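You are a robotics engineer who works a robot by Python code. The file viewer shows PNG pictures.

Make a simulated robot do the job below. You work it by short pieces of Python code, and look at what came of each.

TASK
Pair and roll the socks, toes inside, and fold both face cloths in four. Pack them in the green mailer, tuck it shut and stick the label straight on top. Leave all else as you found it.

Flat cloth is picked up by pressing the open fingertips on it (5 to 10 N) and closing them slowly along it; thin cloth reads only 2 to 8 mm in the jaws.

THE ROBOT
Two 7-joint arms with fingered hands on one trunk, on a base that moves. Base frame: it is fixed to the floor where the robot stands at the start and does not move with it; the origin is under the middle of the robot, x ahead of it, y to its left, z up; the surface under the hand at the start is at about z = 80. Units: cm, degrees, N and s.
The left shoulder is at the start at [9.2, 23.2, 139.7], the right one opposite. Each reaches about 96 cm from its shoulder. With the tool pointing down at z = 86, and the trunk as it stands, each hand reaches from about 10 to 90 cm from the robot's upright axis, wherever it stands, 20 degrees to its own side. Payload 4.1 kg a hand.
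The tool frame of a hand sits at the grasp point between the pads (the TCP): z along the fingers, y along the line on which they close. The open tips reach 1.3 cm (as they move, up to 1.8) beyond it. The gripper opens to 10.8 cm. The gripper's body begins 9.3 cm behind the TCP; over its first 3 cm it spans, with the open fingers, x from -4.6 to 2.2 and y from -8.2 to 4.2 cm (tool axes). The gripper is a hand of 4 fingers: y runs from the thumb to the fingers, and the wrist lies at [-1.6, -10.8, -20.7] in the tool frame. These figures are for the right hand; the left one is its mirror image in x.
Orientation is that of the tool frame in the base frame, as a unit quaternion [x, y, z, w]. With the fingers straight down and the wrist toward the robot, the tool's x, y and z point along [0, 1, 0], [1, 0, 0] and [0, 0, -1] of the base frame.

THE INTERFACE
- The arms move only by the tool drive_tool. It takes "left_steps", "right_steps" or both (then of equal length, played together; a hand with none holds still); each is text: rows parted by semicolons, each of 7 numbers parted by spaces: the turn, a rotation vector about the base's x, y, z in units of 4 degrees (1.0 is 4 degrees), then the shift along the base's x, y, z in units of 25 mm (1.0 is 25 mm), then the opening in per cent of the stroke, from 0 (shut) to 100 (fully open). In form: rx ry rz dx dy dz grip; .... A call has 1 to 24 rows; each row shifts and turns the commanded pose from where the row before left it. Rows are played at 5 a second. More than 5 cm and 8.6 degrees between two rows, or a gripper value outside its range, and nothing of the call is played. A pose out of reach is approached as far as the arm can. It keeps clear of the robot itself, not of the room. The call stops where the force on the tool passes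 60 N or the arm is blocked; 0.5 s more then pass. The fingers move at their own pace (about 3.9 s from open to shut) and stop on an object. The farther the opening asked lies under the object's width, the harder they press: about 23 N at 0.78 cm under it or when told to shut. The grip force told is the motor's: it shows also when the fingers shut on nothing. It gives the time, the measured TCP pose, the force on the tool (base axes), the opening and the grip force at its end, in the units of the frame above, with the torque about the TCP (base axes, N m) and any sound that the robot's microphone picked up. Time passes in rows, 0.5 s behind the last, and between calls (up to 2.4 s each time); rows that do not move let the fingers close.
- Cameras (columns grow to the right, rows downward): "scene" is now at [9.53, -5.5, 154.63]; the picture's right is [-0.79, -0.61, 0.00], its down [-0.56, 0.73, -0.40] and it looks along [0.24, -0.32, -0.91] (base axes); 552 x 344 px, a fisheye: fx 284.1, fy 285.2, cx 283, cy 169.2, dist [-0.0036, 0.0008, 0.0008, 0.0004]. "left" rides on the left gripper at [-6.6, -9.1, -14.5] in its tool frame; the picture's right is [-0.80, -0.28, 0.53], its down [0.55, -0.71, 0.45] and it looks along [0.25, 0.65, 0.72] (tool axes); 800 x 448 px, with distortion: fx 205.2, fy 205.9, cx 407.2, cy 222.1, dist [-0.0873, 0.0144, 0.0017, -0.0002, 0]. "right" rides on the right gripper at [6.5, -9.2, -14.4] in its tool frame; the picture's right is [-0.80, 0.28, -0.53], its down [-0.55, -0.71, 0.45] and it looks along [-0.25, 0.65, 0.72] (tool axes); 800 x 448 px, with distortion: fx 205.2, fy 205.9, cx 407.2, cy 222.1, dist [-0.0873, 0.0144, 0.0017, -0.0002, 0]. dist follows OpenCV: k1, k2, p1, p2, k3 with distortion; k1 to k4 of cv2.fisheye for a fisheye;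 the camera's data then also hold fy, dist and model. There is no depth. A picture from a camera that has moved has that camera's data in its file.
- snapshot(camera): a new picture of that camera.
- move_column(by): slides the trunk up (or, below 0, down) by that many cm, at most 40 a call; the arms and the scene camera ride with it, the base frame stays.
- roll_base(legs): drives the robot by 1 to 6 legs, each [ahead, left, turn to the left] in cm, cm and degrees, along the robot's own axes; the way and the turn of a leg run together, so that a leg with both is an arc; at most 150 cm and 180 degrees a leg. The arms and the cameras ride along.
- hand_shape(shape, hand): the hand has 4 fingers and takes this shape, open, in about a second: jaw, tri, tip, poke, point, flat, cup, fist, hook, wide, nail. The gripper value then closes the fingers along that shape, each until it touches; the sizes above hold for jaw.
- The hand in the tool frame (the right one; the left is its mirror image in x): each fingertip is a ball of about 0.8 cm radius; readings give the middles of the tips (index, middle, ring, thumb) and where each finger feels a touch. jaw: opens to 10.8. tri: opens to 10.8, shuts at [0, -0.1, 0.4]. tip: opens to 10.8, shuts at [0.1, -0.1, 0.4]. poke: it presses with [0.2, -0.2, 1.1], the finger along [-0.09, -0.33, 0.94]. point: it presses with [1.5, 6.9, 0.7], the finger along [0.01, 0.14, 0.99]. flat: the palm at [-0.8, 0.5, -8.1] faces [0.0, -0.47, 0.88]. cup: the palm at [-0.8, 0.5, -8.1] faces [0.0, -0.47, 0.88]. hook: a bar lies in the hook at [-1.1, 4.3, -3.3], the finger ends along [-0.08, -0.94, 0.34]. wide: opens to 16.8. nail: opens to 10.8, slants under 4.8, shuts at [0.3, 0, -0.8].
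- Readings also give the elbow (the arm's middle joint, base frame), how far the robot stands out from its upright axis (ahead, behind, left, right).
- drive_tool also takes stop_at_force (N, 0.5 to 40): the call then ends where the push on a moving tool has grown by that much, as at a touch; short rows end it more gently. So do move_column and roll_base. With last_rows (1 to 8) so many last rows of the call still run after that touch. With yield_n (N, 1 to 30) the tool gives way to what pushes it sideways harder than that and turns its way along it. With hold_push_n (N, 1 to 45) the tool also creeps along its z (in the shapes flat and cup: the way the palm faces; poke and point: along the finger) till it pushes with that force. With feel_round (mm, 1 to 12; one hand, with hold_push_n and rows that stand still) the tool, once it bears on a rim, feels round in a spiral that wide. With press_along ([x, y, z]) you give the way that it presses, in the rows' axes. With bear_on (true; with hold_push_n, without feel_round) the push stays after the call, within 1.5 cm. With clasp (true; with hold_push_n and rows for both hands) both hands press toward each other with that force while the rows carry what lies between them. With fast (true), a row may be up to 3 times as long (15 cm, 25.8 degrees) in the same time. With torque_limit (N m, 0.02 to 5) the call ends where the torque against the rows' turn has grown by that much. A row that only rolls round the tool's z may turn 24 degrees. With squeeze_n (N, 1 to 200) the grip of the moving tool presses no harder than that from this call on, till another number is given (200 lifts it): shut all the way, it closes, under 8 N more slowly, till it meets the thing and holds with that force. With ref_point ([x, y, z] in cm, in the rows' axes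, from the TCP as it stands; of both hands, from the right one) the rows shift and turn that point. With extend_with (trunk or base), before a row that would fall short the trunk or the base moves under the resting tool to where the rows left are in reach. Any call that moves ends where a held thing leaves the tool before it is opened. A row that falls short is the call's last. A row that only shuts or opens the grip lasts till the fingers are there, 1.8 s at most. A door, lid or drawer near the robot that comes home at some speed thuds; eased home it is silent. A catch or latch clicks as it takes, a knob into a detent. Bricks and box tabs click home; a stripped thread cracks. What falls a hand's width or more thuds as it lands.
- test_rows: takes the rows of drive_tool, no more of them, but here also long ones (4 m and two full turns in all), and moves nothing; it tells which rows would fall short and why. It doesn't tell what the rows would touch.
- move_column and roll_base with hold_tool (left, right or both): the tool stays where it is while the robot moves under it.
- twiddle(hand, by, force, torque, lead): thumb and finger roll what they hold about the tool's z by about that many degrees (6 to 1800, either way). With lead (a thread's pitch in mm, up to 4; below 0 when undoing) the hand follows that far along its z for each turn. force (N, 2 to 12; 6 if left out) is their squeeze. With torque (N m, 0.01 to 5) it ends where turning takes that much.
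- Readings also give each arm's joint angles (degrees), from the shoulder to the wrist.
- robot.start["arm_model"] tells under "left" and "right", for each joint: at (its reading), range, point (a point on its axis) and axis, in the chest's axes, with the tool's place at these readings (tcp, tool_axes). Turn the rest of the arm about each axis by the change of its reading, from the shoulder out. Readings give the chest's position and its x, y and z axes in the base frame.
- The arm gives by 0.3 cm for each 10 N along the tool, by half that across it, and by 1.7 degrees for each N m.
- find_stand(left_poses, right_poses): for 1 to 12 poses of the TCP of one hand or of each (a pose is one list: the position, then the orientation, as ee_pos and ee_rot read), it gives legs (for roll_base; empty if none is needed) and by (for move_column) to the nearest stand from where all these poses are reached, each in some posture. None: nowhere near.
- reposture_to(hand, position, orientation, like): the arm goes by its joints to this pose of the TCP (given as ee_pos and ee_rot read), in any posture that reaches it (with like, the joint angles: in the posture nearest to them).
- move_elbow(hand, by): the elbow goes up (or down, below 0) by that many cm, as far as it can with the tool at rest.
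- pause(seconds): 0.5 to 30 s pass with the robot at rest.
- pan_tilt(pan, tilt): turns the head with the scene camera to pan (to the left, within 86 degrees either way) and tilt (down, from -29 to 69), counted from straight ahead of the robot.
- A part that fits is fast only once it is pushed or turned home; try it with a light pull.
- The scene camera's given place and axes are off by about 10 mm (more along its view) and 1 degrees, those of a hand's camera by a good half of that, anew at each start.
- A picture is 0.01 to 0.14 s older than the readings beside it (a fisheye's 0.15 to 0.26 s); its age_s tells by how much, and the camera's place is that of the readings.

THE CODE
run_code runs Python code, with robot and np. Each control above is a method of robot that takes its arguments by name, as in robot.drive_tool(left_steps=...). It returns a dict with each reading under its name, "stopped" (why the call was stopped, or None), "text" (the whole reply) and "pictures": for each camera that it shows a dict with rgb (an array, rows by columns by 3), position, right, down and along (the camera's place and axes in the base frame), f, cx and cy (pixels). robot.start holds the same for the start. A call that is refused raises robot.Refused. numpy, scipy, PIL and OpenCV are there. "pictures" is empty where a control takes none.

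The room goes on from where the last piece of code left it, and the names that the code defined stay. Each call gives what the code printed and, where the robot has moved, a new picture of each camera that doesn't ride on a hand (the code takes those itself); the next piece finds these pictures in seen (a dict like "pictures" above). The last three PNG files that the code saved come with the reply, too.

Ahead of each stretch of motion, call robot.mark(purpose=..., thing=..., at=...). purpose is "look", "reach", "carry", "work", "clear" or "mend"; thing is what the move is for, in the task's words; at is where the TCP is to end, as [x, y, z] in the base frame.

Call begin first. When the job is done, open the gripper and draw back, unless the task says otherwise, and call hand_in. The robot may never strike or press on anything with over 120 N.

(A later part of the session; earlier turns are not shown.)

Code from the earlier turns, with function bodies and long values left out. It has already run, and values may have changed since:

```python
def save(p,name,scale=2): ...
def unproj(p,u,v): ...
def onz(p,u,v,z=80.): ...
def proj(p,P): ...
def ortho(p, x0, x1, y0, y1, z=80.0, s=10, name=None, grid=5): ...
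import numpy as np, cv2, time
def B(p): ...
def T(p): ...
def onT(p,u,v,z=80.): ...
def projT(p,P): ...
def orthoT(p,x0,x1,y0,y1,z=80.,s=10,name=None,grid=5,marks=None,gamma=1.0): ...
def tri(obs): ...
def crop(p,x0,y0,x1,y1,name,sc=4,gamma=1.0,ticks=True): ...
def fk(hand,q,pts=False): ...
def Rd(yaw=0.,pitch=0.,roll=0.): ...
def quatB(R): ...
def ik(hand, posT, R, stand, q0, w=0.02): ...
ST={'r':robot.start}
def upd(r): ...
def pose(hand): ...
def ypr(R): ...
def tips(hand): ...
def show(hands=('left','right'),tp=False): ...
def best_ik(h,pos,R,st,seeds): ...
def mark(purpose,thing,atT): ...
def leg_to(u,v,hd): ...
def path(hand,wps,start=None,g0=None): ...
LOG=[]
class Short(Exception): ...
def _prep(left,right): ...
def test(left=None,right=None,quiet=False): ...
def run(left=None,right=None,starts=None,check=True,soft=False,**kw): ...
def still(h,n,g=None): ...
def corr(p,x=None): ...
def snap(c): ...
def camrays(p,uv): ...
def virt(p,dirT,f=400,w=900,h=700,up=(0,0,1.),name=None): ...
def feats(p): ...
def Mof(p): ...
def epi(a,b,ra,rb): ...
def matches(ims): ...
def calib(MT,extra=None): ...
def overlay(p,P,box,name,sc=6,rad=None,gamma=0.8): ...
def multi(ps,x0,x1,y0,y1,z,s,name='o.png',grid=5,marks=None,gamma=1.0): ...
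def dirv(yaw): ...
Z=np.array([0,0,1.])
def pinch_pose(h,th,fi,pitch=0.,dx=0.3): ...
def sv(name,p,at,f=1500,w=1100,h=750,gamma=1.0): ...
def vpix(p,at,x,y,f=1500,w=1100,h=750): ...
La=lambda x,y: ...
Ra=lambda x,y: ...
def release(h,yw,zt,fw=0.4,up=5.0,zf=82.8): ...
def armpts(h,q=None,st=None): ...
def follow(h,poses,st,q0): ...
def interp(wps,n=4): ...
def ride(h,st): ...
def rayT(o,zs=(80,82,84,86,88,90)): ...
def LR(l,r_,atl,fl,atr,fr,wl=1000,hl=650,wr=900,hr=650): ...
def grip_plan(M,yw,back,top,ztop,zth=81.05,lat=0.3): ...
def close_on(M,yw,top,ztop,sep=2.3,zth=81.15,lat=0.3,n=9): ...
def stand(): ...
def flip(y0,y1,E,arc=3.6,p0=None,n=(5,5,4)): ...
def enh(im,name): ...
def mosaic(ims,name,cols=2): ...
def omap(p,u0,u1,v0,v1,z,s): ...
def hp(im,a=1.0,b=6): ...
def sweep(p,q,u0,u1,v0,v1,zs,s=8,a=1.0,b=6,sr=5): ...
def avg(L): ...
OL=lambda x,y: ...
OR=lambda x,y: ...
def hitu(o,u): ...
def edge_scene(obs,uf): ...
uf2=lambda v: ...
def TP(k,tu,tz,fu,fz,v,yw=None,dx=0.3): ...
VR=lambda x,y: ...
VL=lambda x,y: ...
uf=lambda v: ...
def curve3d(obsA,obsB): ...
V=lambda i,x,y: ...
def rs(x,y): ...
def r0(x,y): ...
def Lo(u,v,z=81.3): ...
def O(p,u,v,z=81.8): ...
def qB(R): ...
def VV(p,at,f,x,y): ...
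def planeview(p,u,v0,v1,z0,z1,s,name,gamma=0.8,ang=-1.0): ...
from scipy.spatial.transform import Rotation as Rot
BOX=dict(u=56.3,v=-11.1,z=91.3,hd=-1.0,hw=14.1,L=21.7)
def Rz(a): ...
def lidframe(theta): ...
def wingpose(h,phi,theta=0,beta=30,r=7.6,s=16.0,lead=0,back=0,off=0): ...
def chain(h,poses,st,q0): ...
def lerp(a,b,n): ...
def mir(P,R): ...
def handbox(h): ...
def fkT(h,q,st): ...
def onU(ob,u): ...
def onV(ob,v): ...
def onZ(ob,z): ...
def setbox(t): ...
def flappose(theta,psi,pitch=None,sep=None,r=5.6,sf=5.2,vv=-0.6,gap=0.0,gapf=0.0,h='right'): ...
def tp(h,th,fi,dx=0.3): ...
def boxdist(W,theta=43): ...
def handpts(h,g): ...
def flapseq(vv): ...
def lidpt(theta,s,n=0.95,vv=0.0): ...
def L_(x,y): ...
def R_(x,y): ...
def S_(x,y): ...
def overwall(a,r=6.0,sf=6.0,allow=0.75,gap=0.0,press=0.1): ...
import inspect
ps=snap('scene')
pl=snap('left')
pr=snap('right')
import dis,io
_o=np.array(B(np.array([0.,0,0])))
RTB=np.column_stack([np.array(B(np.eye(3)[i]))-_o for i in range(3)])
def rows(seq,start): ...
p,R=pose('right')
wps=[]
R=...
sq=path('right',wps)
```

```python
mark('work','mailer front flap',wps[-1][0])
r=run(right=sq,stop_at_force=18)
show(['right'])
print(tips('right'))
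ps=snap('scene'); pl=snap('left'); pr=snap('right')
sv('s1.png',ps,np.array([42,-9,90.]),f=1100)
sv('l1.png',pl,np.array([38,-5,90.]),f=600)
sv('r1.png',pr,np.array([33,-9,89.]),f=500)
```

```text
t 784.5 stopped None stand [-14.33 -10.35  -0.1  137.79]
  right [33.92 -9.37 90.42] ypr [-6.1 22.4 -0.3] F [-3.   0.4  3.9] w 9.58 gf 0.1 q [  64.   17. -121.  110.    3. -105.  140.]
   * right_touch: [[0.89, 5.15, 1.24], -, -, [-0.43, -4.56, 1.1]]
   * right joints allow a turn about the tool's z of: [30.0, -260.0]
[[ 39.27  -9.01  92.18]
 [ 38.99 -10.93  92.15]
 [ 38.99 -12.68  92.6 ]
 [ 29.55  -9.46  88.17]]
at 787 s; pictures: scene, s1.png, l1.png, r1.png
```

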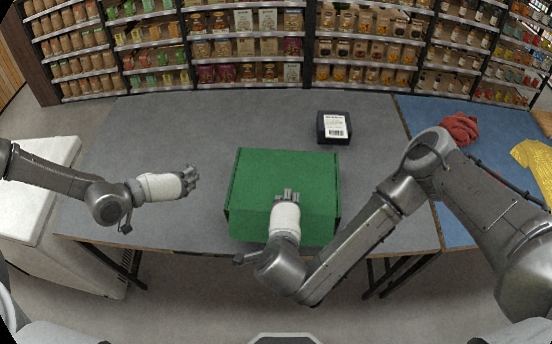

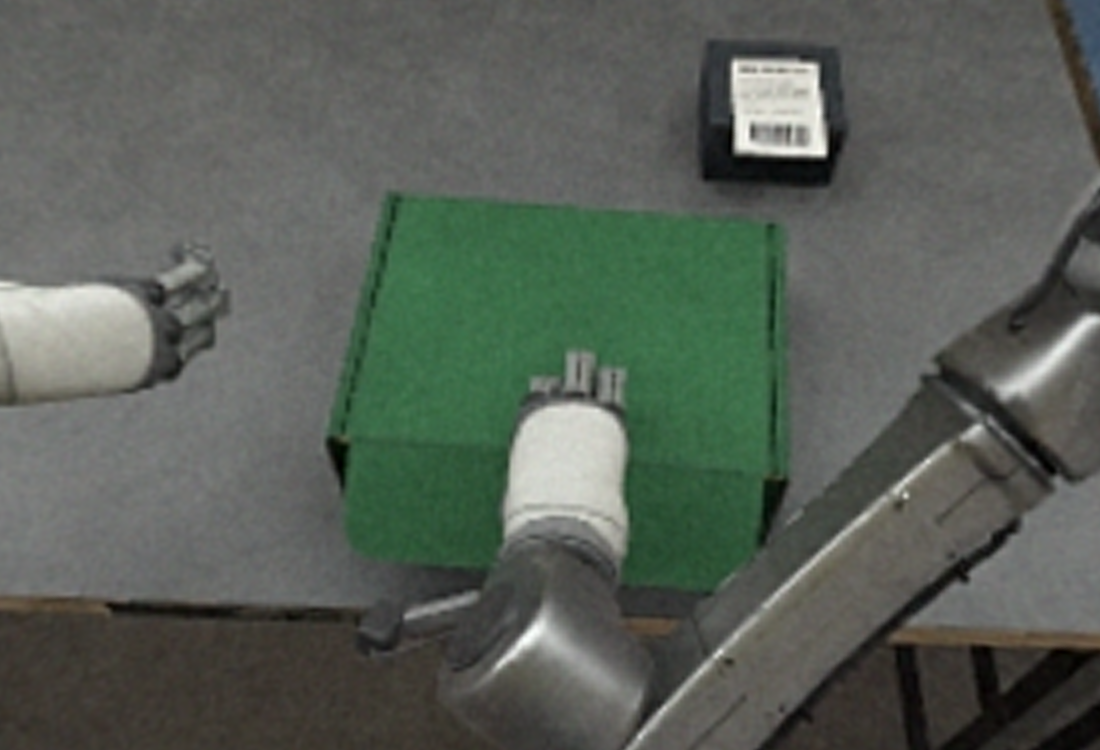

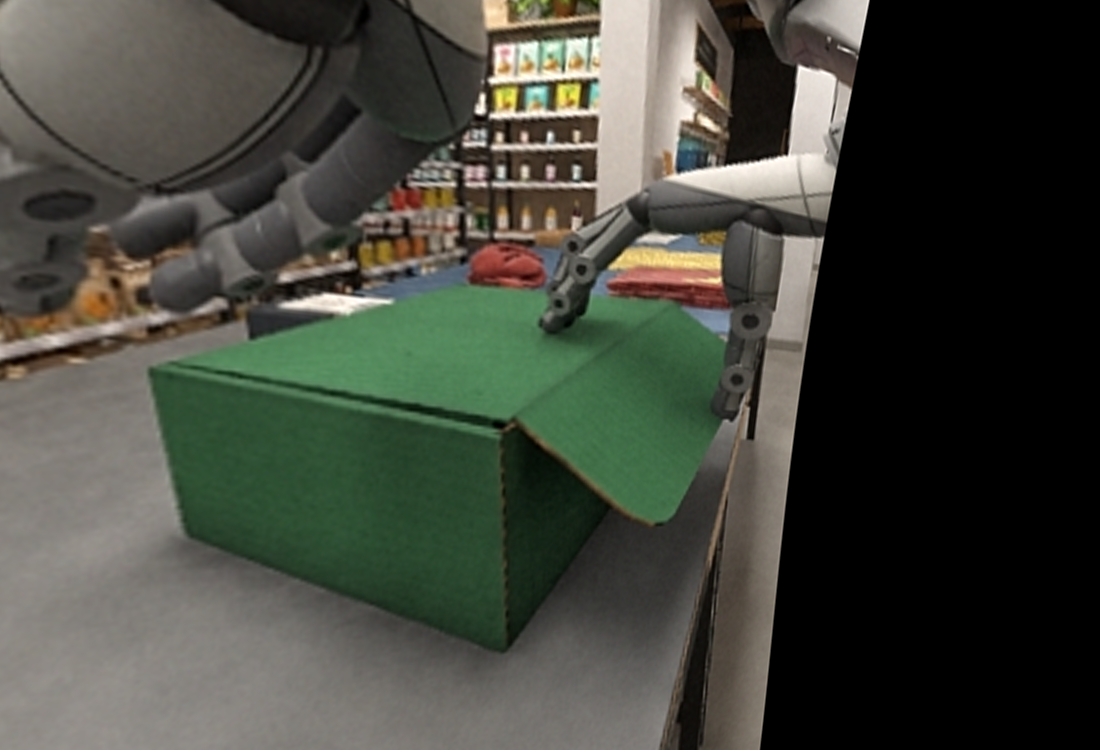

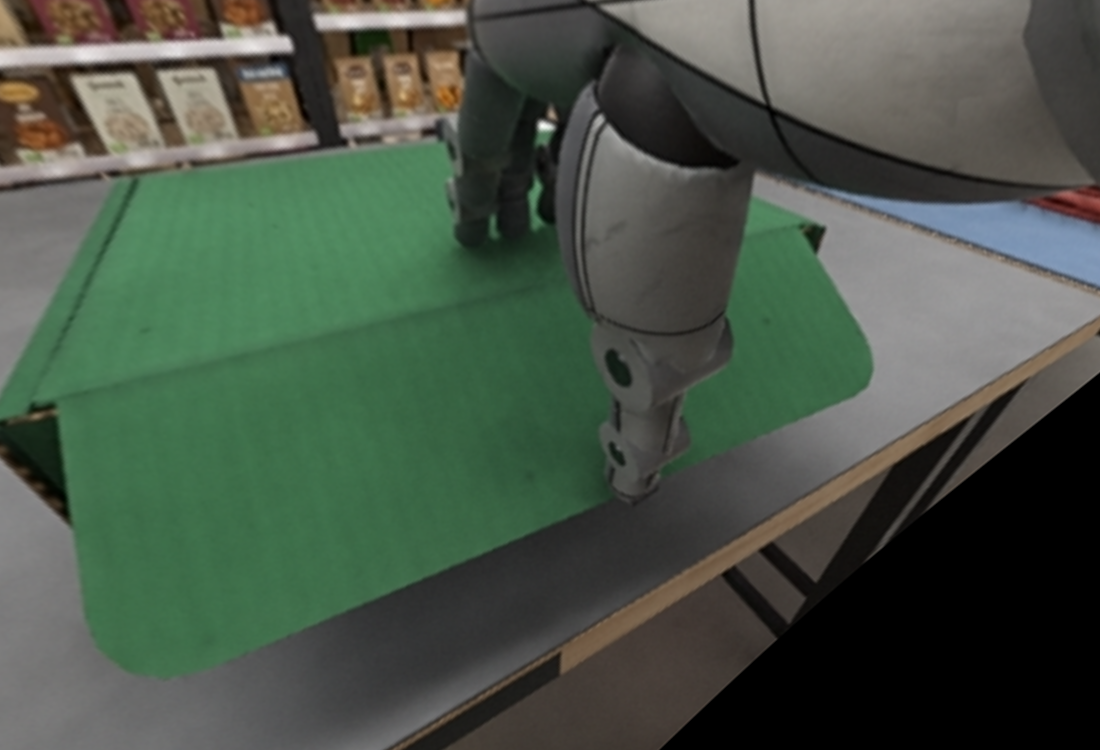

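```python
at=np.array([38,-5,90.])
for nm,x,y,z in [('FLtop',503,432,91.2),('BLtop',150,369,91.2),('FLbot',506,651,80),('BLbot',184,534,80),('creaseL',514,421,91.35),('creaseR',668,302,91.35)]:
    print(nm,np.round(onZ(vpix(pl,at,x,y,600),z),2))
at=np.array([42,-9,90.])
for nm,x,y,z in [('FL',327,438,91.2),('BL',386,191,91.2),('BR',786,225,91.2),('FR',787,480,91.2),('crL',349,438,91.35),('crR',764,476,91.35)]:
    print('scene',nm,np.round(onZ(vpix(ps,at,x,y,1100),z),2))
at=np.array([33,-9,89.])
for nm,x,y,z in [('crL',57,401,91.35),('crR',803,226,91.35),('FR',824,228,91.2)]:
    print('right',nm,np.round(onZ(vpix(pr,at,x,y,500),z),2))
orthoT(ps,20,85,-40,20,91.2,12,'o1.png')
```

```text
FLtop [35.86  6.02 91.2 ]
BLtop [57.18  5.07 91.2 ]
FLbot [36.09  5.83 80.  ]
BLbot [58.81  4.07 80.  ]
creaseL [35.76  5.13 91.35]
creaseR [ 34.31 -22.46  91.35]
scene FL [35.81  5.95 91.2 ]
scene BL [58.2   4.26 91.2 ]
scene BR [ 55.38 -26.87  91.2 ]
scene FR [ 33.3  -24.85  91.2 ]
scene crL [35.76  4.43 91.35]
scene crR [ 33.48 -23.32  91.35]
right crL [36.32  4.42 91.35]
right crR [ 33.86 -22.83  91.35]
right FR [ 33.43 -23.81  91.2 ]
at 787 s; pictures: o1.png
```

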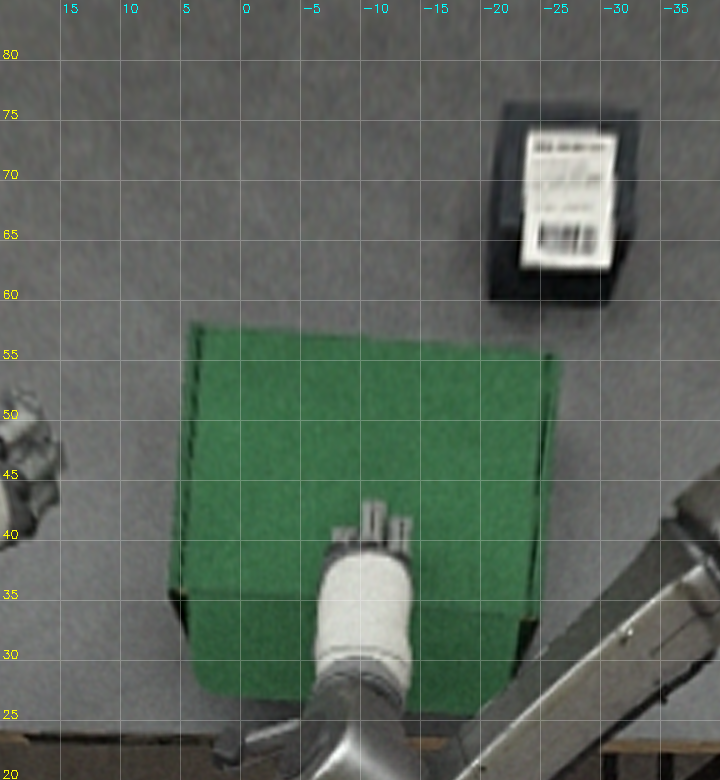

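```python
BOX.update(u=56.7,v=-11.3,hd=-4.9)
def marks_on(name,p,at,f,pts,w=1100,h=750):
    sv(name,p,at,f=f,w=w,h=h)
print(np.round(T(np.array(pr['position'])),1),np.round(T(np.array(pl['position'])),1),np.round(T(np.array(ps['position'])),1))
# plane from a camera through the tip edge; intersect for (s,z) in the box's side view
H,es,nl,ev=lidframe(90)
def side(obs_list):
    out=[]
    for o in obs_list:
        a=onZ(o,91.0); b=onZ(o,85.0)
        out.append([((a-H)@es,a[2]),((b-H)@es,b[2])])
    return np.array(out)
s_sc=side([vpix(ps,np.array([42,-9,90.]),x,y,1100) for x,y in [(400,562),(470,568),(650,585),(700,589)]])
s_r=side([vpix(pr,np.array([33,-9,89.]),x,y,500) for x,y in [(250,654),(400,590),(550,523),(750,439),(830,406)]])
print(s_sc.round(2)); print(s_r.round(2))
for nm,x,y in [('tipL',668,520),('edge1',590,481),('edge2',640,517),('tipedge',700,460),('thumb',724,407)]:
    o=vpix(pl,np.array([38,-5,90.]),x,y,600)
    for vv in ([4.9,3.0] if nm!='thumb' and nm!='tipedge' else [-9.46,-3]):
        q=onV(o,vv); print(nm,vv,np.round(q,2),round((q-H)@es,2))
print('thumb s',(tips('right')[3]-H)@es)
```

```text
[ 21.   -1.8 100.3] [ 26.2  26.2 100.9] [ -0.8  -9.9 155.9]
[[[30.56 91.  ]
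  [28.07 85.  ]]

 [[30.48 91.  ]
  [27.99 85.  ]]

 [[30.4  91.  ]
  [27.9  85.  ]]

 [[30.33 91.  ]
  [27.83 85.  ]]]
[[[30.75 91.  ]
  [27.1  85.  ]]

 [[30.73 91.  ]
  [27.07 85.  ]]

 [[30.64 91.  ]
  [26.92 85.  ]]

 [[30.62 91.  ]
  [26.89 85.  ]]

 [[30.62 91.  ]
  [26.9  85.  ]]]
tipL 4.9 [29.2   4.9  87.95] 28.78
tipL 3.0 [29.47  3.   86.79] 28.35
edge1 4.9 [32.49  4.9  89.07] 25.51
edge1 3.0 [33.05  3.   88.01] 24.79
edge2 4.9 [30.34  4.9  87.84] 27.65
edge2 3.0 [30.71  3.   86.67] 27.12
tipedge -9.46 [29.5  -9.46 83.94] 27.26
tipedge -3 [28.9  -3.   87.02] 28.41
thumb -9.46 [28.35 -9.46 87.7 ] 28.4
thumb -3 [27.96 -3.   90.1 ] 29.34
thumb s 27.203625771691037
at 787 s; pictures: none, as the robot has not moved
```

```python
for roll in [0,15,25]:
    R=Rd(-95,0,roll); P=np.array([59.5,-10.5,87.5])
    print(roll,'x',R[:,0].round(2),'z',R[:,2].round(2),'cam',(P+R@np.array([-6.6,-9.1,-14.5])).round(1),'wrist',(P+R@np.array([1.6,-10.8,-20.7])).round(1),'idx',(P+R@np.array([-.8,1.6,.36])).round(1),'th',(P+R@np.array([0,-1.7,.36])).round(1))
```

```text
0 x [ 1.   -0.09  0.  ] z [ 0.  0. -1.] cam [ 53.7  -0.9 102. ] wrist [ 62.    0.1 108.2] idx [ 58.6 -12.   87.1] th [59.6 -8.8 87.1]
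15 x [ 0.96 -0.08  0.26] z [ 0.26 -0.02 -0.97] cam [50.2 -0.6 99.8] wrist [ 56.6   0.6 107.9] idx [ 58.7 -12.   86.9] th [59.7 -8.8 87.2]
25 x [ 0.9  -0.08  0.42] z [ 0.42 -0.04 -0.91] cam [48.2 -0.4 97.9] wrist [ 53.2   0.9 106.9] idx [ 58.8 -12.   86.8] th [59.8 -8.8 87.2]
at 787 s; pictures: none, as the robot has not moved
```

```python
pL,RL=pose('left')[:2]
RB=Rd(-89,0,13)
mid=lambda w:Rot.from_matrix([RL,RB]).mean(weights=[1-w,w]).as_matrix()
wl=[(np.array([53.,4.,100.]),mid(0.5),25,5),(np.array([61.,-8.5,96.5]),mid(0.9),35,4),(np.array([61.8,-11.,91.]),RB,35,3),(np.array([61.3,-11.,87.5]),RB,35,2),(np.array([60.2,-11.,87.5]),RB,35,2)]
sl=path('left',wl)
print(test(left=sl))
q=ST['r']['left_joint angles']
st=stand()
print(st)
try:
    res=chain('left',[(a,b) for a,b,c in sl],st,q)
    print(res)
except Exception as e: print('err',e)
```

```text
TEST(16 of 16 rows): left hand would fall short: row 6, 7, 8, 9, 11, 12 (row 6: joint 3, 7 at its end (1 is at the shoulder); short by 1.0 cm and 2.0 degrees; another posture of the arm reaches the last pose; with extend_with the robot looks for a place from which the rows are in reach)
False
(np.float64(-14.327403883747447), np.float64(-10.35192242783816), -0.10000000000000142, np.float64(137.79))
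[(array([  74.05,   67.6 , -123.46,  101.56,  -83.83,  -29.11,  104.82]), np.float64(6.577790314912438e-05), np.float64(0.00018701653171807154)), (array([  77.23,   64.09, -122.51,   98.91,  -82.64,  -22.93,  110.48]), np.float64(0.00013121211276083018), np.float64(0.00042082433324474054)), (array([  80.76,   59.94, -121.91,   95.08,  -85.67,  -16.9 ,  120.9 ]), np.float64(0.00037459696734497386), np.float64(0.0012851628686154023)), (array([  87.75,   53.23, -126.68,   90.11,  -94.09,  -14.71,  140.3 ]), np.float64(0.0007637306954016919), np.float64(0.0026743109643056055)), (array([  95.82,   43.6 , -135.75,   84.17, -102.3 ,  -17.51,  162.91]), np.float64(0.0006785349108978741), np.float64(0.002349159518224323)), (array([  99.81,   32.99, -145.  ,   78.84,  -95.91,  -22.68,  170.  ]), np.float64(0.6238041089873789), np.float64(2.2000782734138222)), (array([  99.35,   28.32, -145.  ,   75.87,  -90.79,  -20.94,  170.  ]), np.float64(1.8682057438959812), np.float64(6.494381831001962)), (array([  96.83,   26.58, -139.47,   72.74,  -90.13,  -14.95,  170.  ]), np.float64(3.172083814327633), np.float64(10.887869148211603)), (array([  93.89,   24.93, -133.14,   69.19,  -90.13,   -8.46,  170.  ]), np.float64(4.533100182494264), np.float64(15.234318273429077)), (array([  91.82,   23.42, -132.15,   66.88,  -90.14,   -7.58,  170.  ]), np.float64(4.905993881763887), np.float64(16.21606520389385)), (array([  89.79,   21.89, -131.25,   64.52,  -90.14,   -6.74,  170.  ]), np.float64(5.3172311671252475), np.float64(17.24577323887546)), (array([  87.8 ,   20.33, -130.43,   62.13,  -90.15,   -5.96,  170.  ]), np.float64(5.77040159297965), np.float64(18.320134933522247)), (array([  86.38,   19.17, -131.32,   60.47,  -90.15,   -6.92,  170.  ]), np.float64(5.816958481810866), np.float64(18.177996474550508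)), (array([  84.91,   18.01, -132.18,   58.74,  -90.15,   -7.81,  170.  ]), np.float64(5.88615840312087), np.float64(18.07055788776862)), (array([  85.03,   18.17, -132.21,   59.36,  -90.15,   -7.84,  170.  ]), np.float64(5.707277203191532), np.float64(17.637796478934334)), (array([  85.14,   18.32, -132.26,   59.99,  -90.15,   -7.87,  170.  ]), np.float64(5.531196524892535), np.float64(17.204306806435483))]
at 787 s; pictures: scene
```

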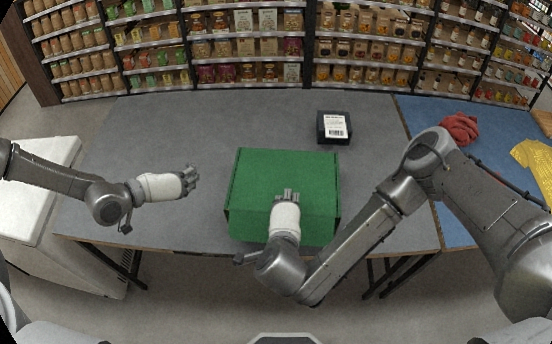

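```python
q0=np.array(ST['r']['left_joint angles'])
for (yw,pt,rl) in [(-89,0,13),(-89,0,20),(-89,0,30),(-89,10,15),(-89,20,15),(-89,30,15),(-89,20,25),(-80,10,15),(-70,10,15),(-95,0,15),(-95,15,15)]:
    RB=Rd(yw,pt,rl)
    mid=lambda w:Rot.from_matrix([RL,RB]).mean(weights=[1-w,w]).as_matrix()
    out=[]
    for ws in [(0.5,0.9),(0.2,0.6),(0.1,0.4)]:
        wl=[(np.array([53.,4.,100.]),mid(ws[0]),25,5),(np.array([61.,-8.5,96.5]),mid(ws[1]),35,4),(np.array([61.8,-11.,91.]),mid((1+ws[1])/2),35,3),(np.array([61.3,-11.,87.5]),RB,35,3),(np.array([60.2,-11.,87.5]),RB,35,2)]
        sl=path('left',wl)
        res=chain('left',[(a,b) for a,b,c in sl],st,q0)
        out.append((round(max(r_[1] for r_ in res),2),res[-1][0].round(0).astype(int).tolist()))
    print((yw,pt,rl),out)
```

```text
(-89, 0, 13) [(np.float64(5.89), [85, 18, -132, 60, -90, -8, 170]), (np.float64(0.04), [73, 12, -136, 32, 21, 35, 60]), (np.float64(0.04), [73, 12, -136, 32, 21, 35, 60])]
(-89, 0, 20) [(np.float64(4.55), [86, 16, -136, 57, -90, -12, 170]), (np.float64(0.0), [60, 16, -81, 30, -52, 35, 79]), (np.float64(0.0), [60, 15, -79, 30, -54, 35, 79])]
(-89, 0, 30) [(np.float64(2.55), [85, 14, -141, 53, -90, -17, 170]), (np.float64(0.0), [57, 20, -80, 42, -59, 22, 80]), (np.float64(0.0), [57, 20, -79, 41, -61, 22, 80])]
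(-89, 10, 15) [(np.float64(5.97), [84, 19, -136, 59, -90, -21, 170]), (np.float64(5.97), [84, 19, -136, 59, -90, -21, 170]), (np.float64(5.97), [84, 19, -136, 59, -90, -21, 170])]
(-89, 20, 15) [(np.float64(6.64), [82, 20, -139, 59, -90, -33, 170]), (np.float64(6.64), [82, 20, -139, 59, -90, -33, 170]), (np.float64(6.64), [82, 20, -139, 59, -90, -33, 170])]
(-89, 30, 15) [(np.float64(7.52), [80, 20, -141, 57, -90, -45, 170]), (np.float64(7.52), [80, 20, -141, 57, -90, -45, 170]), (np.float64(7.52), [80, 20, -141, 57, -90, -45, 170])]
(-89, 20, 25) [(np.float64(4.94), [82, 16, -145, 53, -90, -39, 170]), (np.float64(4.94), [82, 16, -145, 53, -90, -39, 170]), (np.float64(4.94), [82, 16, -145, 53, -90, -39, 170])]
(-80, 10, 15) [(np.float64(4.83), [80, 21, -127, 58, -90, -13, 170]), (np.float64(4.83), [80, 21, -127, 58, -90, -13, 170]), (np.float64(4.83), [80, 21, -127, 58, -90, -13, 170])]
(-70, 10, 15) [(np.float64(3.45), [76, 23, -118, 55, -90, -6, 170]), (np.float64(0.0), [55, 19, -76, 38, -53, 24, 92]), (np.float64(0.0), [55, 19, -75, 38, -54, 24, 92])]
(-95, 0, 15) [(np.float64(6.11), [88, 16, -140, 60, -90, -15, 170]), (np.float64(6.11), [88, 16, -140, 60, -90, -15, 170]), (np.float64(6.11), [88, 16, -140, 60, -90, -15, 170])]
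(-95, 15, 15) [(np.float64(7.04), [85, 17, -144, 59, -90, -33, 170]), (np.float64(7.04), [85, 17, -144, 59, -90, -33, 170]), (np.float64(7.04), [85, 17, -144, 59, -90, -33, 170])]
at 787 s; pictures: none, as the robot has not moved
```

```python
RB=Rd(-89,0,20)
mid=lambda w:Rot.from_matrix([RL,RB]).mean(weights=[1-w,w]).as_matrix()
wl=[(np.array([53.,4.,100.5]),mid(0.15),25,5),(np.array([61.,-8.5,98.]),mid(0.55),35,4),(np.array([62.0,-11.,93.]),mid(0.85),35,3),(np.array([61.6,-11.,88.8]),RB,35,3),(np.array([60.3,-11.,88.8]),RB,35,2)]
sl=path('left',wl)
print(test(left=sl))
res=chain('left',[(a,b) for a,b,c in sl],st,q0)
for (a,b,c),r_ in zip(sl,res): print(a.round(1),'cam',(a+b@np.array([-6.6,-9.1,-14.5])).round(1),r_[0].round(0),round(r_[1],2))
```

```text
TEST(17 of 17 rows): left hand would fall short: row 9, 10, 11, 12, 13, 14, 15 (row 9: joint 3, 7 at its end (1 is at the shoulder); short by 1.1 cm and 2.0 degrees; another posture of the arm reaches the last pose; with extend_with the robot looks for a place from which the rows are in reach)
False
[44.1 13.5 99.3] cam [ 28.5  22.8 101.4] [  72.   68. -123.  102.  -83.  -33.  101.] 0.0
[46.4 11.2 99.6] cam [ 30.7  20.4 102. ] [  74.   64. -122.  100.  -79.  -30.  100.] 0.0
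[48.6  8.8 99.9] cam [ 33.   18.  102.7] [  75.   61. -121.   97.  -76.  -28.  100.] 0.0
[ 50.8   6.4 100.2] cam [ 35.2  15.7 103.3] [  77.   57. -120.   94.  -73.  -25.  101.] 0.0
[ 53.    4.  100.5] cam [ 37.5  13.3 103.9] [  78.   54. -119.   91.  -71.  -22.  103.] 0.0
[55.   0.9 99.9] cam [ 39.8  10.1 104.3] [  78.   49. -116.   85.  -72.  -15.  108.] 0.0
[57.  -2.2 99.2] cam [ 42.1   6.9 104.7] [  72.   46. -102.   79.  -75.   -3.  108.] 0.0
[59.  -5.4 98.6] cam [ 44.5   3.8 105.1] [ 68.  40. -94.  71. -70.   7. 101.] 0.0
[61.  -8.5 98. ] cam [ 46.9   0.6 105.5] [ 67.  34. -89.  62. -65.  14.  96.] 0.0
[61.3 -9.3 96.3] cam [ 47.8  -0.3 104.8] [ 66.  30. -87.  56. -62.  19.  92.] 0.0
[ 61.7 -10.2  94.7] cam [ 48.7  -1.1 104. ] [ 65.  26. -85.  50. -58.  24.  89.] 0.0
[ 62. -11.  93.] cam [ 49.7  -2.  103.2] [ 64.  22. -83.  41. -55.  29.  85.] 0.0
[ 61.9 -11.   91.6] cam [ 49.9  -2.1 102.2] [ 63.  20. -83.  37. -53.  31.  83.] 0.0
[ 61.7 -11.   90.2] cam [ 50.1  -2.1 101.2] [ 62.  17. -82.  32. -52.  34.  80.] 0.0
[ 61.6 -11.   88.8] cam [ 50.3  -2.1 100.2] [ 62.  14. -81.  26. -49.  37.  77.] 0.0
[ 61.  -11.   88.8] cam [ 49.6  -2.1 100.2] [ 62.  16. -82.  30. -51.  35.  79.] 0.0
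[ 60.3 -11.   88.8] cam [ 49.   -2.1 100.2] [ 61.  17. -83.  33. -52.  34.  81.] 0.0
at 787 s; pictures: scene
```

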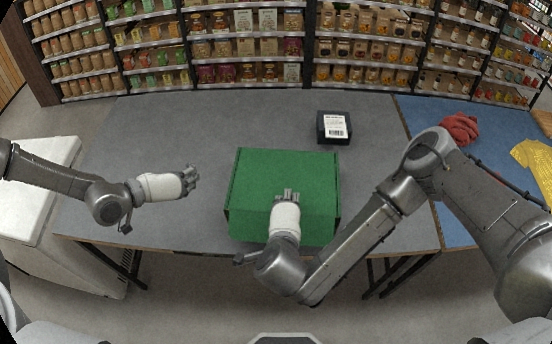

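```python
def lpath(R1,R2,R3,RB):
    return path('left',[(np.array([53.,4.,100.5]),Rd(*R1),25,5),(np.array([61.,-8.5,98.]),Rd(*R2),35,4),(np.array([62.0,-11.,93.]),Rd(*R3),35,3),(np.array([61.6,-11.,88.8]),Rd(*RB),35,3),(np.array([60.3,-11.,88.8]),Rd(*RB),35,2)])
for var in [((-88,-15,50),(-88,-15,35),(-89,-8,25),(-89,0,20)),((-88,-20,45),(-88,-20,30),(-89,-15,22),(-89,-10,20)),((-75,-10,50),(-75,-10,35),(-82,-5,25),(-89,0,20)),((-88,0,58),(-88,0,50),(-89,0,35),(-89,0,20)),((-88,-10,58),(-88,-10,50),(-89,-5,35),(-89,-5,20))]:
    print(var); test(left=lpath(*var))
```

```text
((-88, -15, 50), (-88, -15, 35), (-89, -8, 25), (-89, 0, 20))
TEST(17 of 17 rows): every row is in reach
((-88, -20, 45), (-88, -20, 30), (-89, -15, 22), (-89, -10, 20))
TEST(17 of 17 rows): every row is in reach
((-75, -10, 50), (-75, -10, 35), (-82, -5, 25), (-89, 0, 20))
TEST(17 of 17 rows): every row is in reach
((-88, 0, 58), (-88, 0, 50), (-89, 0, 35), (-89, 0, 20))
TEST(17 of 17 rows): every row is in reach
((-88, -10, 58), (-88, -10, 50), (-89, -5, 35), (-89, -5, 20))
TEST(17 of 17 rows): every row is in reach
at 787 s; pictures: scene
```

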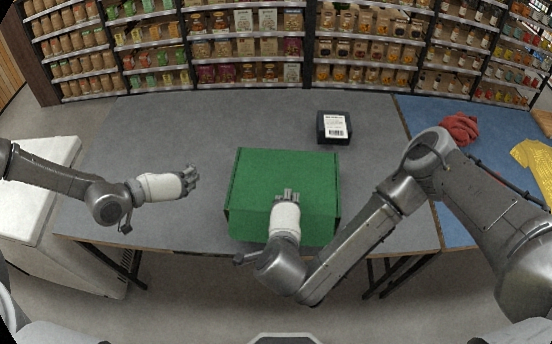

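```python
sl=lpath((-88,-15,50),(-88,-15,35),(-89,-8,25),(-89,0,20))
mark('reach','mailer back wall (steady it)',np.array([60.3,-11.,88.8]))
r=run(left=sl)
show()
print(tips('left'))
ps=snap('scene'); pl=snap('left'); pr=snap('right')
sv('s1.png',ps,np.array([46,-9,90.]),f=1100)
sv('l1.png',pl,np.array([57,-10,90.]),f=500)
sv('r1.png',pr,np.array([33,-9,89.]),f=500)
```

```text
t 790.6 stopped None stand [-14.14 -10.54  -0.1  138.  ]
  left [ 60.4  -11.15  88.82] ypr [-88.9   0.   19.9] F [-1.7  0.2  0.8] w 3.78 gf 0.0 q [  76.   19. -127.   52.   22.   18.   46.]
  right [34.03 -9.45 90.32] ypr [-6.1 22.7 -0.2] F [-1.8 -0.4  1.9] w 9.89 gf 0.1 q [  64.   17. -122.  110.    2. -105.  140.]
   * right_touch: [-, -, -, [-0.68, -5.58, 0.97]]
   * left joints allow a turn about the tool's z of: [20.0, -70.0]
[[ 59.83 -13.83  88.2 ]
 [ 61.45 -13.8   88.81]
 [ 63.13 -13.86  89.79]
 [ 60.62  -8.4   88.62]]
at 791 s; pictures: scene, s1.png, l1.png, r1.png
```

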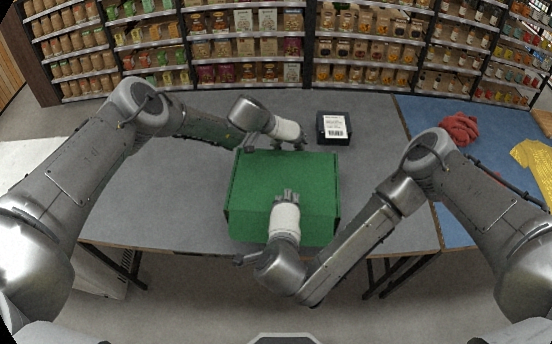

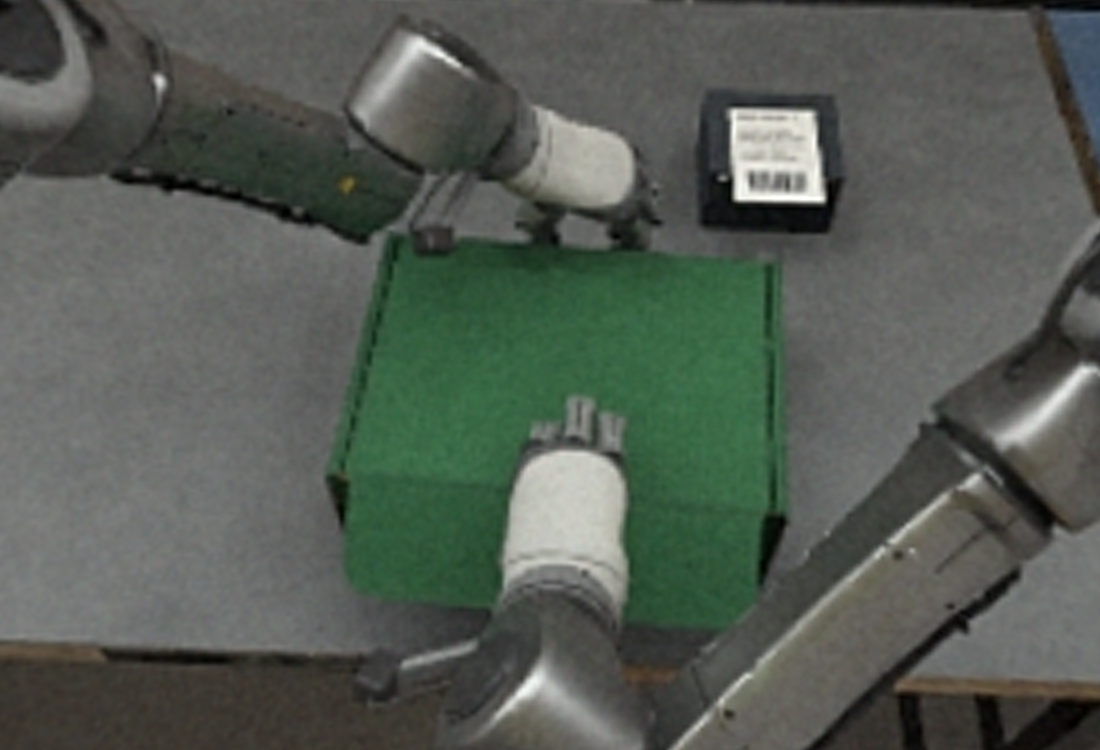

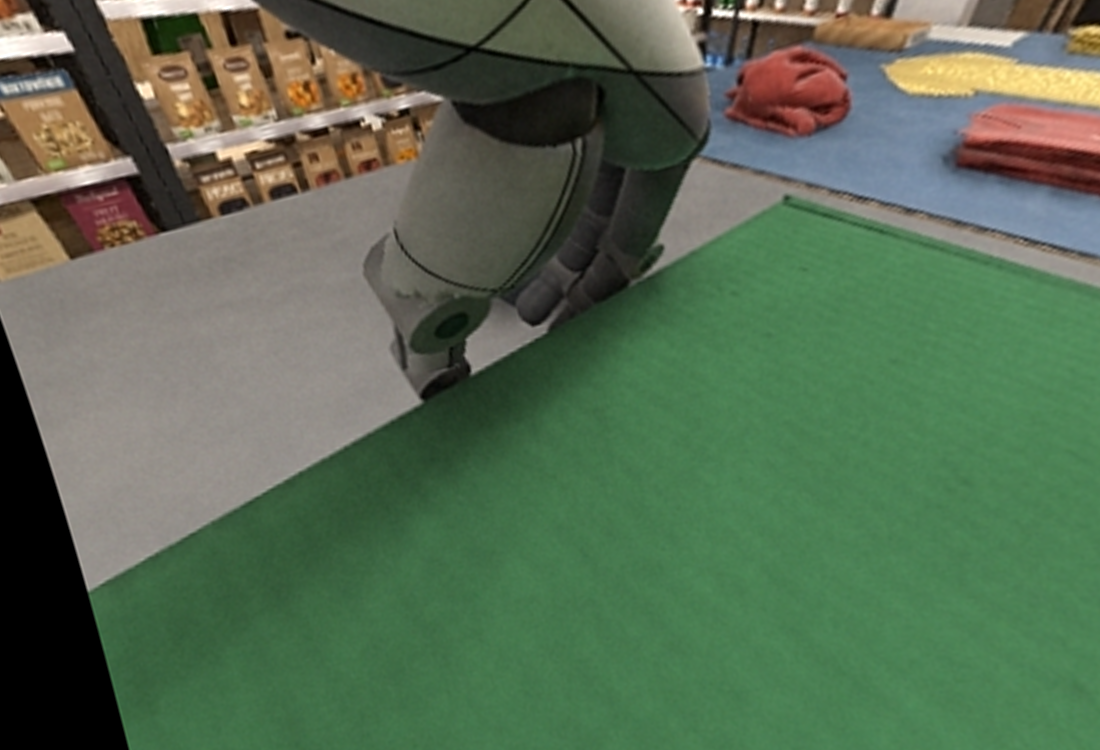

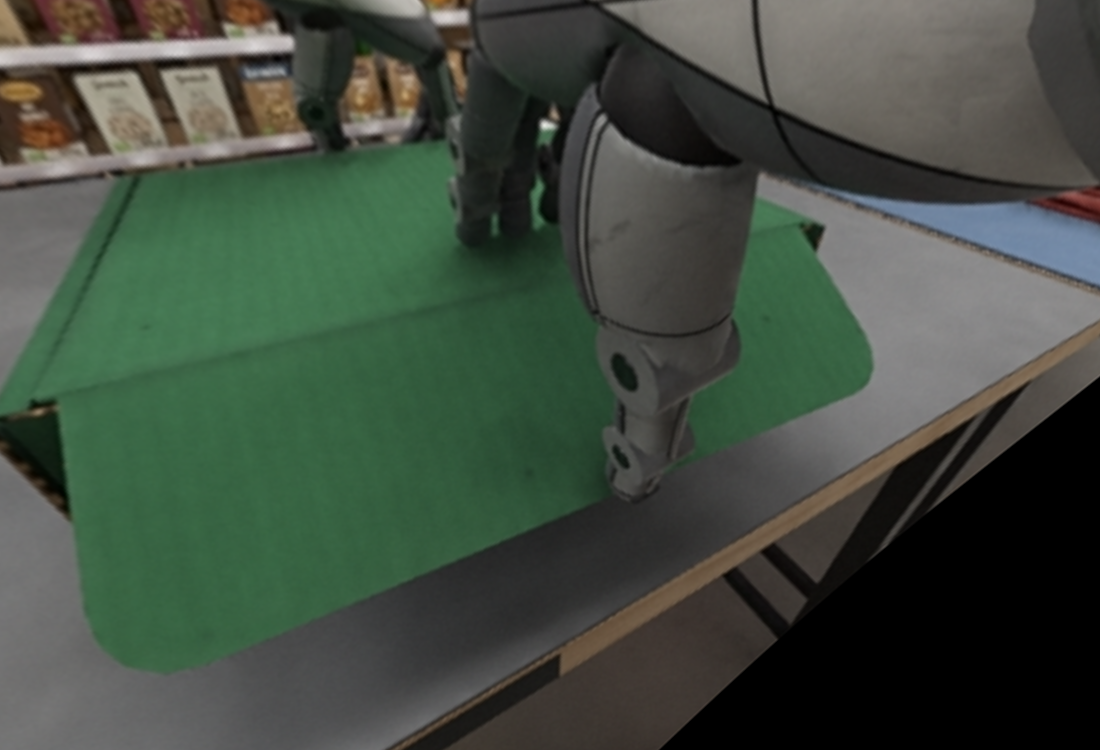

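```python
at=np.array([57,-10,90.])
for nm,x,y in [('e1',90,592),('e2',260,493),('e3',430,400),('e4',640,280),('BR',783,196),('side',1090,287)]:
    print(nm,np.round(onZ(vpix(pl,at,x,y,500),91.3),2))
print(tips('right'))
print(ST['r']['right_fingertips'])
```

```text
e1 [58.19  1.18 91.3 ]
e2 [58.04 -1.87 91.3 ]
e3 [57.64 -6.1  91.3 ]
e4 [ 57.05 -14.72  91.3 ]
BR [ 56.44 -25.39  91.3 ]
side [ 45.4  -24.64  91.3 ]
[[ 39.48  -9.11  92.14]
 [ 39.34 -11.    92.25]
 [ 39.09 -12.76  92.53]
 [ 28.77  -9.6   87.92]]
[[0.91, 5.67, 0.39], [-0.98, 5.77, 0.32], [-2.76, 5.82, 0.05], [-0.7, -5.74, 0.21]]
at 791 s; pictures: none, as the robot has not moved
```

```python
BOX.update(u=56.85,v=-11.15,hd=-4.9)
wps=[]
for a,rr,n_ in [(38,5.8,4),(45,5.7,2),(50,5.7,2),(55,5.7,2)]:
    th,fi,t_,psi=overwall(a,r=rr,sf=5.6,press=0.1); P,R,g=tp('right',th,fi,0.0); wps.append((P,R,g,n_)); print(P.round(2),np.round(ypr(R),1),round(g,1),th.round(2))
sr=path('right',wps)
pL,RL=pose('left')[:2]
sl=path('left',[(np.array([59.55,-11.1,88.8]),Rd(-87.5,0,20),35,2)])
print(test(left=sl,right=sr))
mark('work','mailer front flap',wps[-1][0])
r=run(left=sl,right=sr,stop_at_force=18)
show()
print(tips('right'))
ps=snap('scene'); pl=snap('left'); pr=snap('right')
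sv('s1.png',ps,np.array([46,-9,90.]),f=1100)
sv('l1.png',pl,np.array([57,-10,90.]),f=500)
sv('r1.png',pr,np.array([33,-9,89.]),f=500)
```

```text
[35.15 -9.29 90.94] [-4.9 17.8  0. ] 91.3 [29.9  -8.84 88.85]
[35.36 -9.31 90.78] [-4.9 20.9  0. ] 88.8 [30.35 -8.88 88.47]
[35.51 -9.32 90.68] [-4.9 23.1  0. ] 87.3 [30.67 -8.91 88.21]
[35.67 -9.33 90.63] [-4.9 25.3  0. ] 85.5 [31.02 -8.94 88.01]
TEST(10 of 10 rows): every row is in reach
True
t 793.1 stopped None stand [-14.15 -10.58  -0.1  137.87]
  left [ 59.66 -11.16  88.84] ypr [-87.5  -0.   19.7] F [ 3.5 -3.7 -0.4] w 3.78 gf 0.0 q [  77.   21. -125.   56.   22.   14.   47.]
  right [35.47 -9.34 90.61] ypr [-4.6 24.8 -0. ] F [-7.7  0.2  1.9] w 9.41 gf 0.1 q [  65.   17. -122.  108.    0. -104.  140.]
   * left_touch: [[-1.77, 3.93, -2.91], -, -, [-0.82, -3.83, -2.52]]
   * right_touch: [-, -, -, [-0.76, -5.74, 0.82]]
   * left joints allow a turn about the tool's z of: [30.0, -60.0]
   * right joints allow a turn about the tool's z of: [30.0, -260.0]
[[ 40.65  -9.    92.4 ]
 [ 40.51 -10.73  92.49]
 [ 40.16 -12.43  92.92]
 [ 30.22  -9.58  87.95]]
at 793 s; pictures: scene, s1.png, l1.png, r1.png
```

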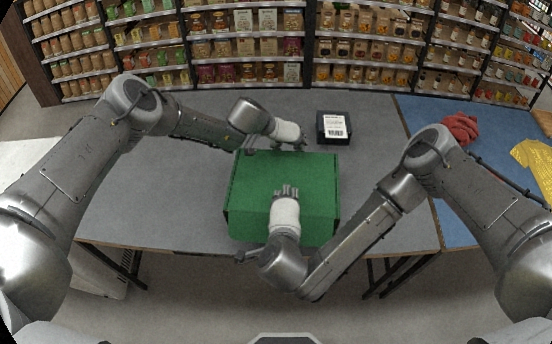

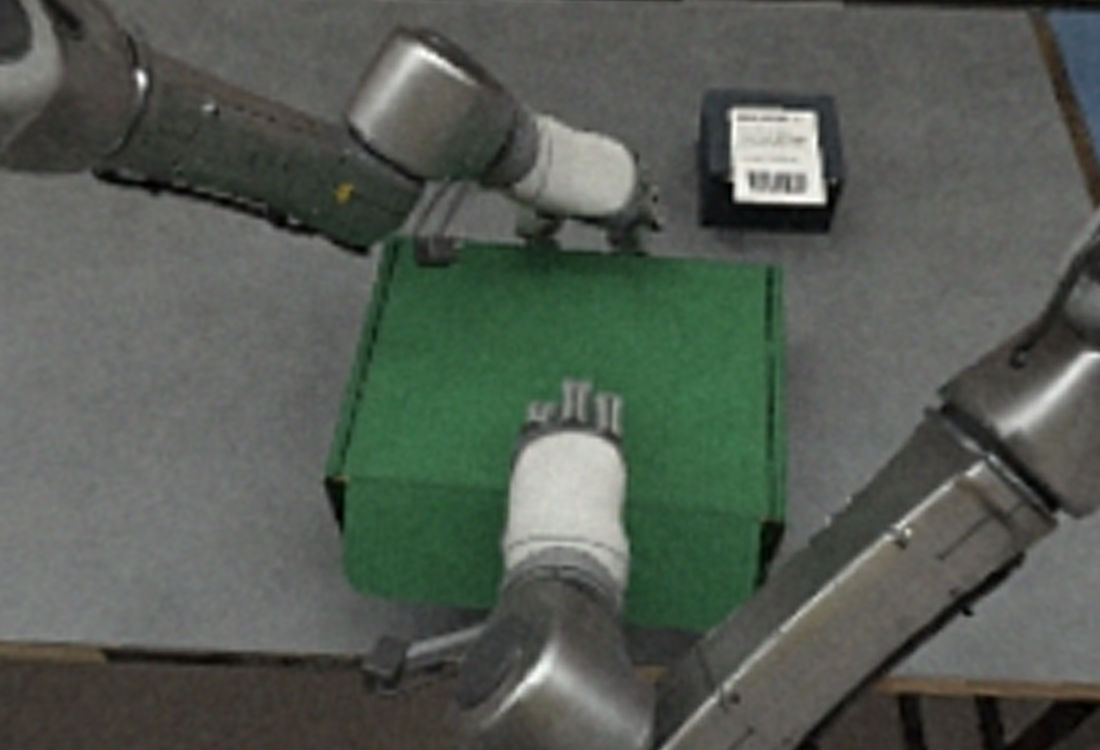

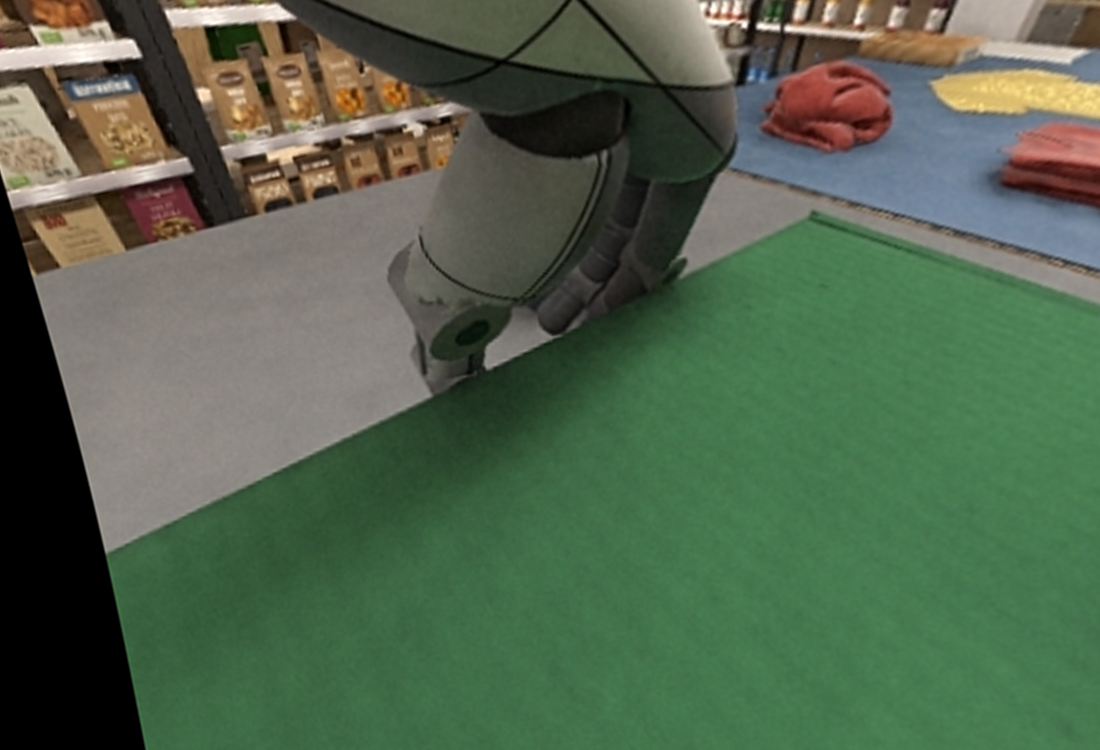

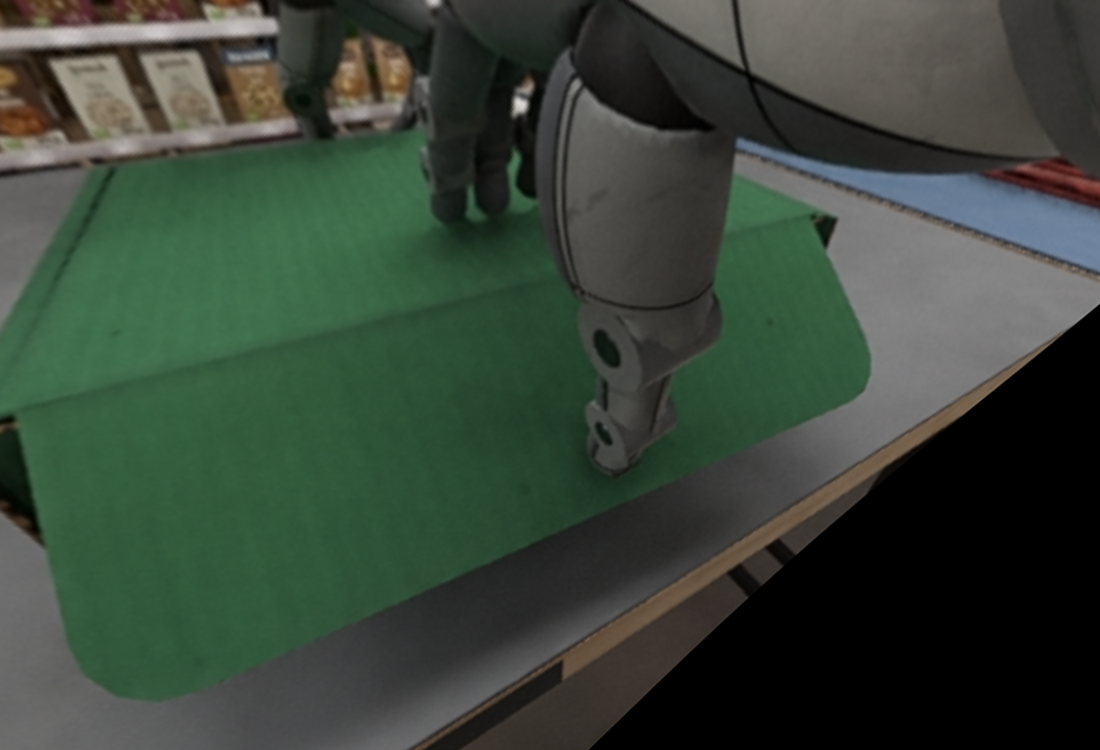

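```python
def touches(h):
    p,R=pose(h)[:2]; tt=ST['r'].get(h+'_touch')
    return [None if (t is None or isinstance(t,str)) else p+R@np.array(t,float) for t in (tt or [])]
print(ST['r'].get('left_touch'),ST['r']['right_fingertips'])
print([None if t is None else t.round(2) for t in touches('left')],[None if t is None else t.round(2) for t in touches('right')])
def project_pts(p,at,f,pts,w=1100,h=750):
    # pixel places in an sv() view, found by a local fit on vpix
    out=[]
    C=np.array(T(np.array(p['position'])))
    def ray(x,y):
        q=onZ(vpix(p,at,x,y,f),C[2]-10.0) 
        return q
    return out
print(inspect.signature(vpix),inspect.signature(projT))
o=vpix(pr,np.array([33,-9,89.]),100,100,500); print(type(o),len(o),[type(x) for x in o])
```

```text
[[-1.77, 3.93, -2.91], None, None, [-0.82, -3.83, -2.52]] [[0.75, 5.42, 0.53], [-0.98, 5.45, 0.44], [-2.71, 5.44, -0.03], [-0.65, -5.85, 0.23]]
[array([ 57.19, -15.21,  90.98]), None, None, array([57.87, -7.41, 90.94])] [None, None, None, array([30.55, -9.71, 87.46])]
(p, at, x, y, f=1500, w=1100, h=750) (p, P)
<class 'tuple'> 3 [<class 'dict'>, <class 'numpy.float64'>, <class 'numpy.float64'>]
at 793 s; pictures: none, as the robot has not moved
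```

```python
import cv2
from PIL import Image, ImageDraw
def vcam(p,at,f,w=1100,h=750):
    C=np.array(T(np.array(p['position'])))
    px=np.array([(w/2+dx,h/2+dy) for dx in(-150,0,150) for dy in (-100,0,100)])
    D=[]
    ax=np.array(at)-C; ax/=np.linalg.norm(ax)
    for x,y in px:
        o=vpix(p,np.array(at),x,y,f,w,h); d=onZ(o,C[2]-5)-C; d/=np.linalg.norm(d)
        if d@ax<0: d=-d
        D.append(d)
    D=np.array(D); V_=np.c_[(px-[w/2,h/2])/f,np.ones(len(px))]; V_/=np.linalg.norm(V_,axis=1)[:,None]
    Rr=Rot.align_vectors(V_,D)[0].as_matrix()
    def pj(P):
        q=(np.atleast_2d(P)-C)@Rr.T; return np.c_[w/2+f*q[:,0]/q[:,2],h/2+f*q[:,1]/q[:,2]]
    return pj
FL_=7.9
def boxlines(theta,psi,bx=None,fl=None):
    fl=fl or FL_
    H,es,nl,ev=lidframe(theta); H0,e0,n0,_=lidframe(90); L=BOX['L']; hw=BOX['hw']; a=np.radians(psi)
    f=es*np.cos(a)-nl*np.sin(a); C=H+es*L; W=15.5; Fw=H0+e0*(L+0.6)
    ln=[(H+ev*hw,H-ev*hw),(H+ev*hw,C+ev*hw),(H-ev*hw,C-ev*hw),(C+ev*hw,C-ev*hw),(C+ev*13.7,C+ev*13.7+f*fl),(C-ev*13.7,C-ev*13.7+f*fl),(C+ev*13.7+f*fl,C-ev*13.7+f*fl)]
    l2=[(Fw+ev*W,Fw-ev*W),(Fw+ev*W,H0+ev*W),(Fw-ev*W,H0-ev*W),(Fw+ev*W,Fw+ev*W-Z*11.2),(Fw-ev*W,Fw-ev*W-Z*11.2),(Fw+ev*W-Z*11.2,Fw-ev*W-Z*11.2)]
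    return ln,l2
def svo(name,p,at,f,theta,psi,w=1100,h=750,gamma=1.0):
    sv(name,p,np.array(at),f=f,w=w,h=h,gamma=gamma); pj=vcam(p,at,f,w,h)
    im=Image.open(name).convert('RGB'); d=ImageDraw.Draw(im)
    for L_s,col in zip(boxlines(theta,psi),[(255,0,255),(255,255,0)]):
        for a,b in L_s:
            for q in pj(np.array([a+(b-a)*t for t in np.linspace(0,1,40)])): d.ellipse([q[0]-1,q[1]-1,q[0]+1,q[1]+1],fill=col)
    im.save(name)
BOX.update(u=57.2,v=-11.2,hd=-5.0)
svo('r1.png',pr,[33,-9,89.],400,88.3,50)
svo('s1.png',ps,[44,-9,90.],1500,88.3,50)
```

```text
at 793 s; pictures: r1.png, s1.png
```

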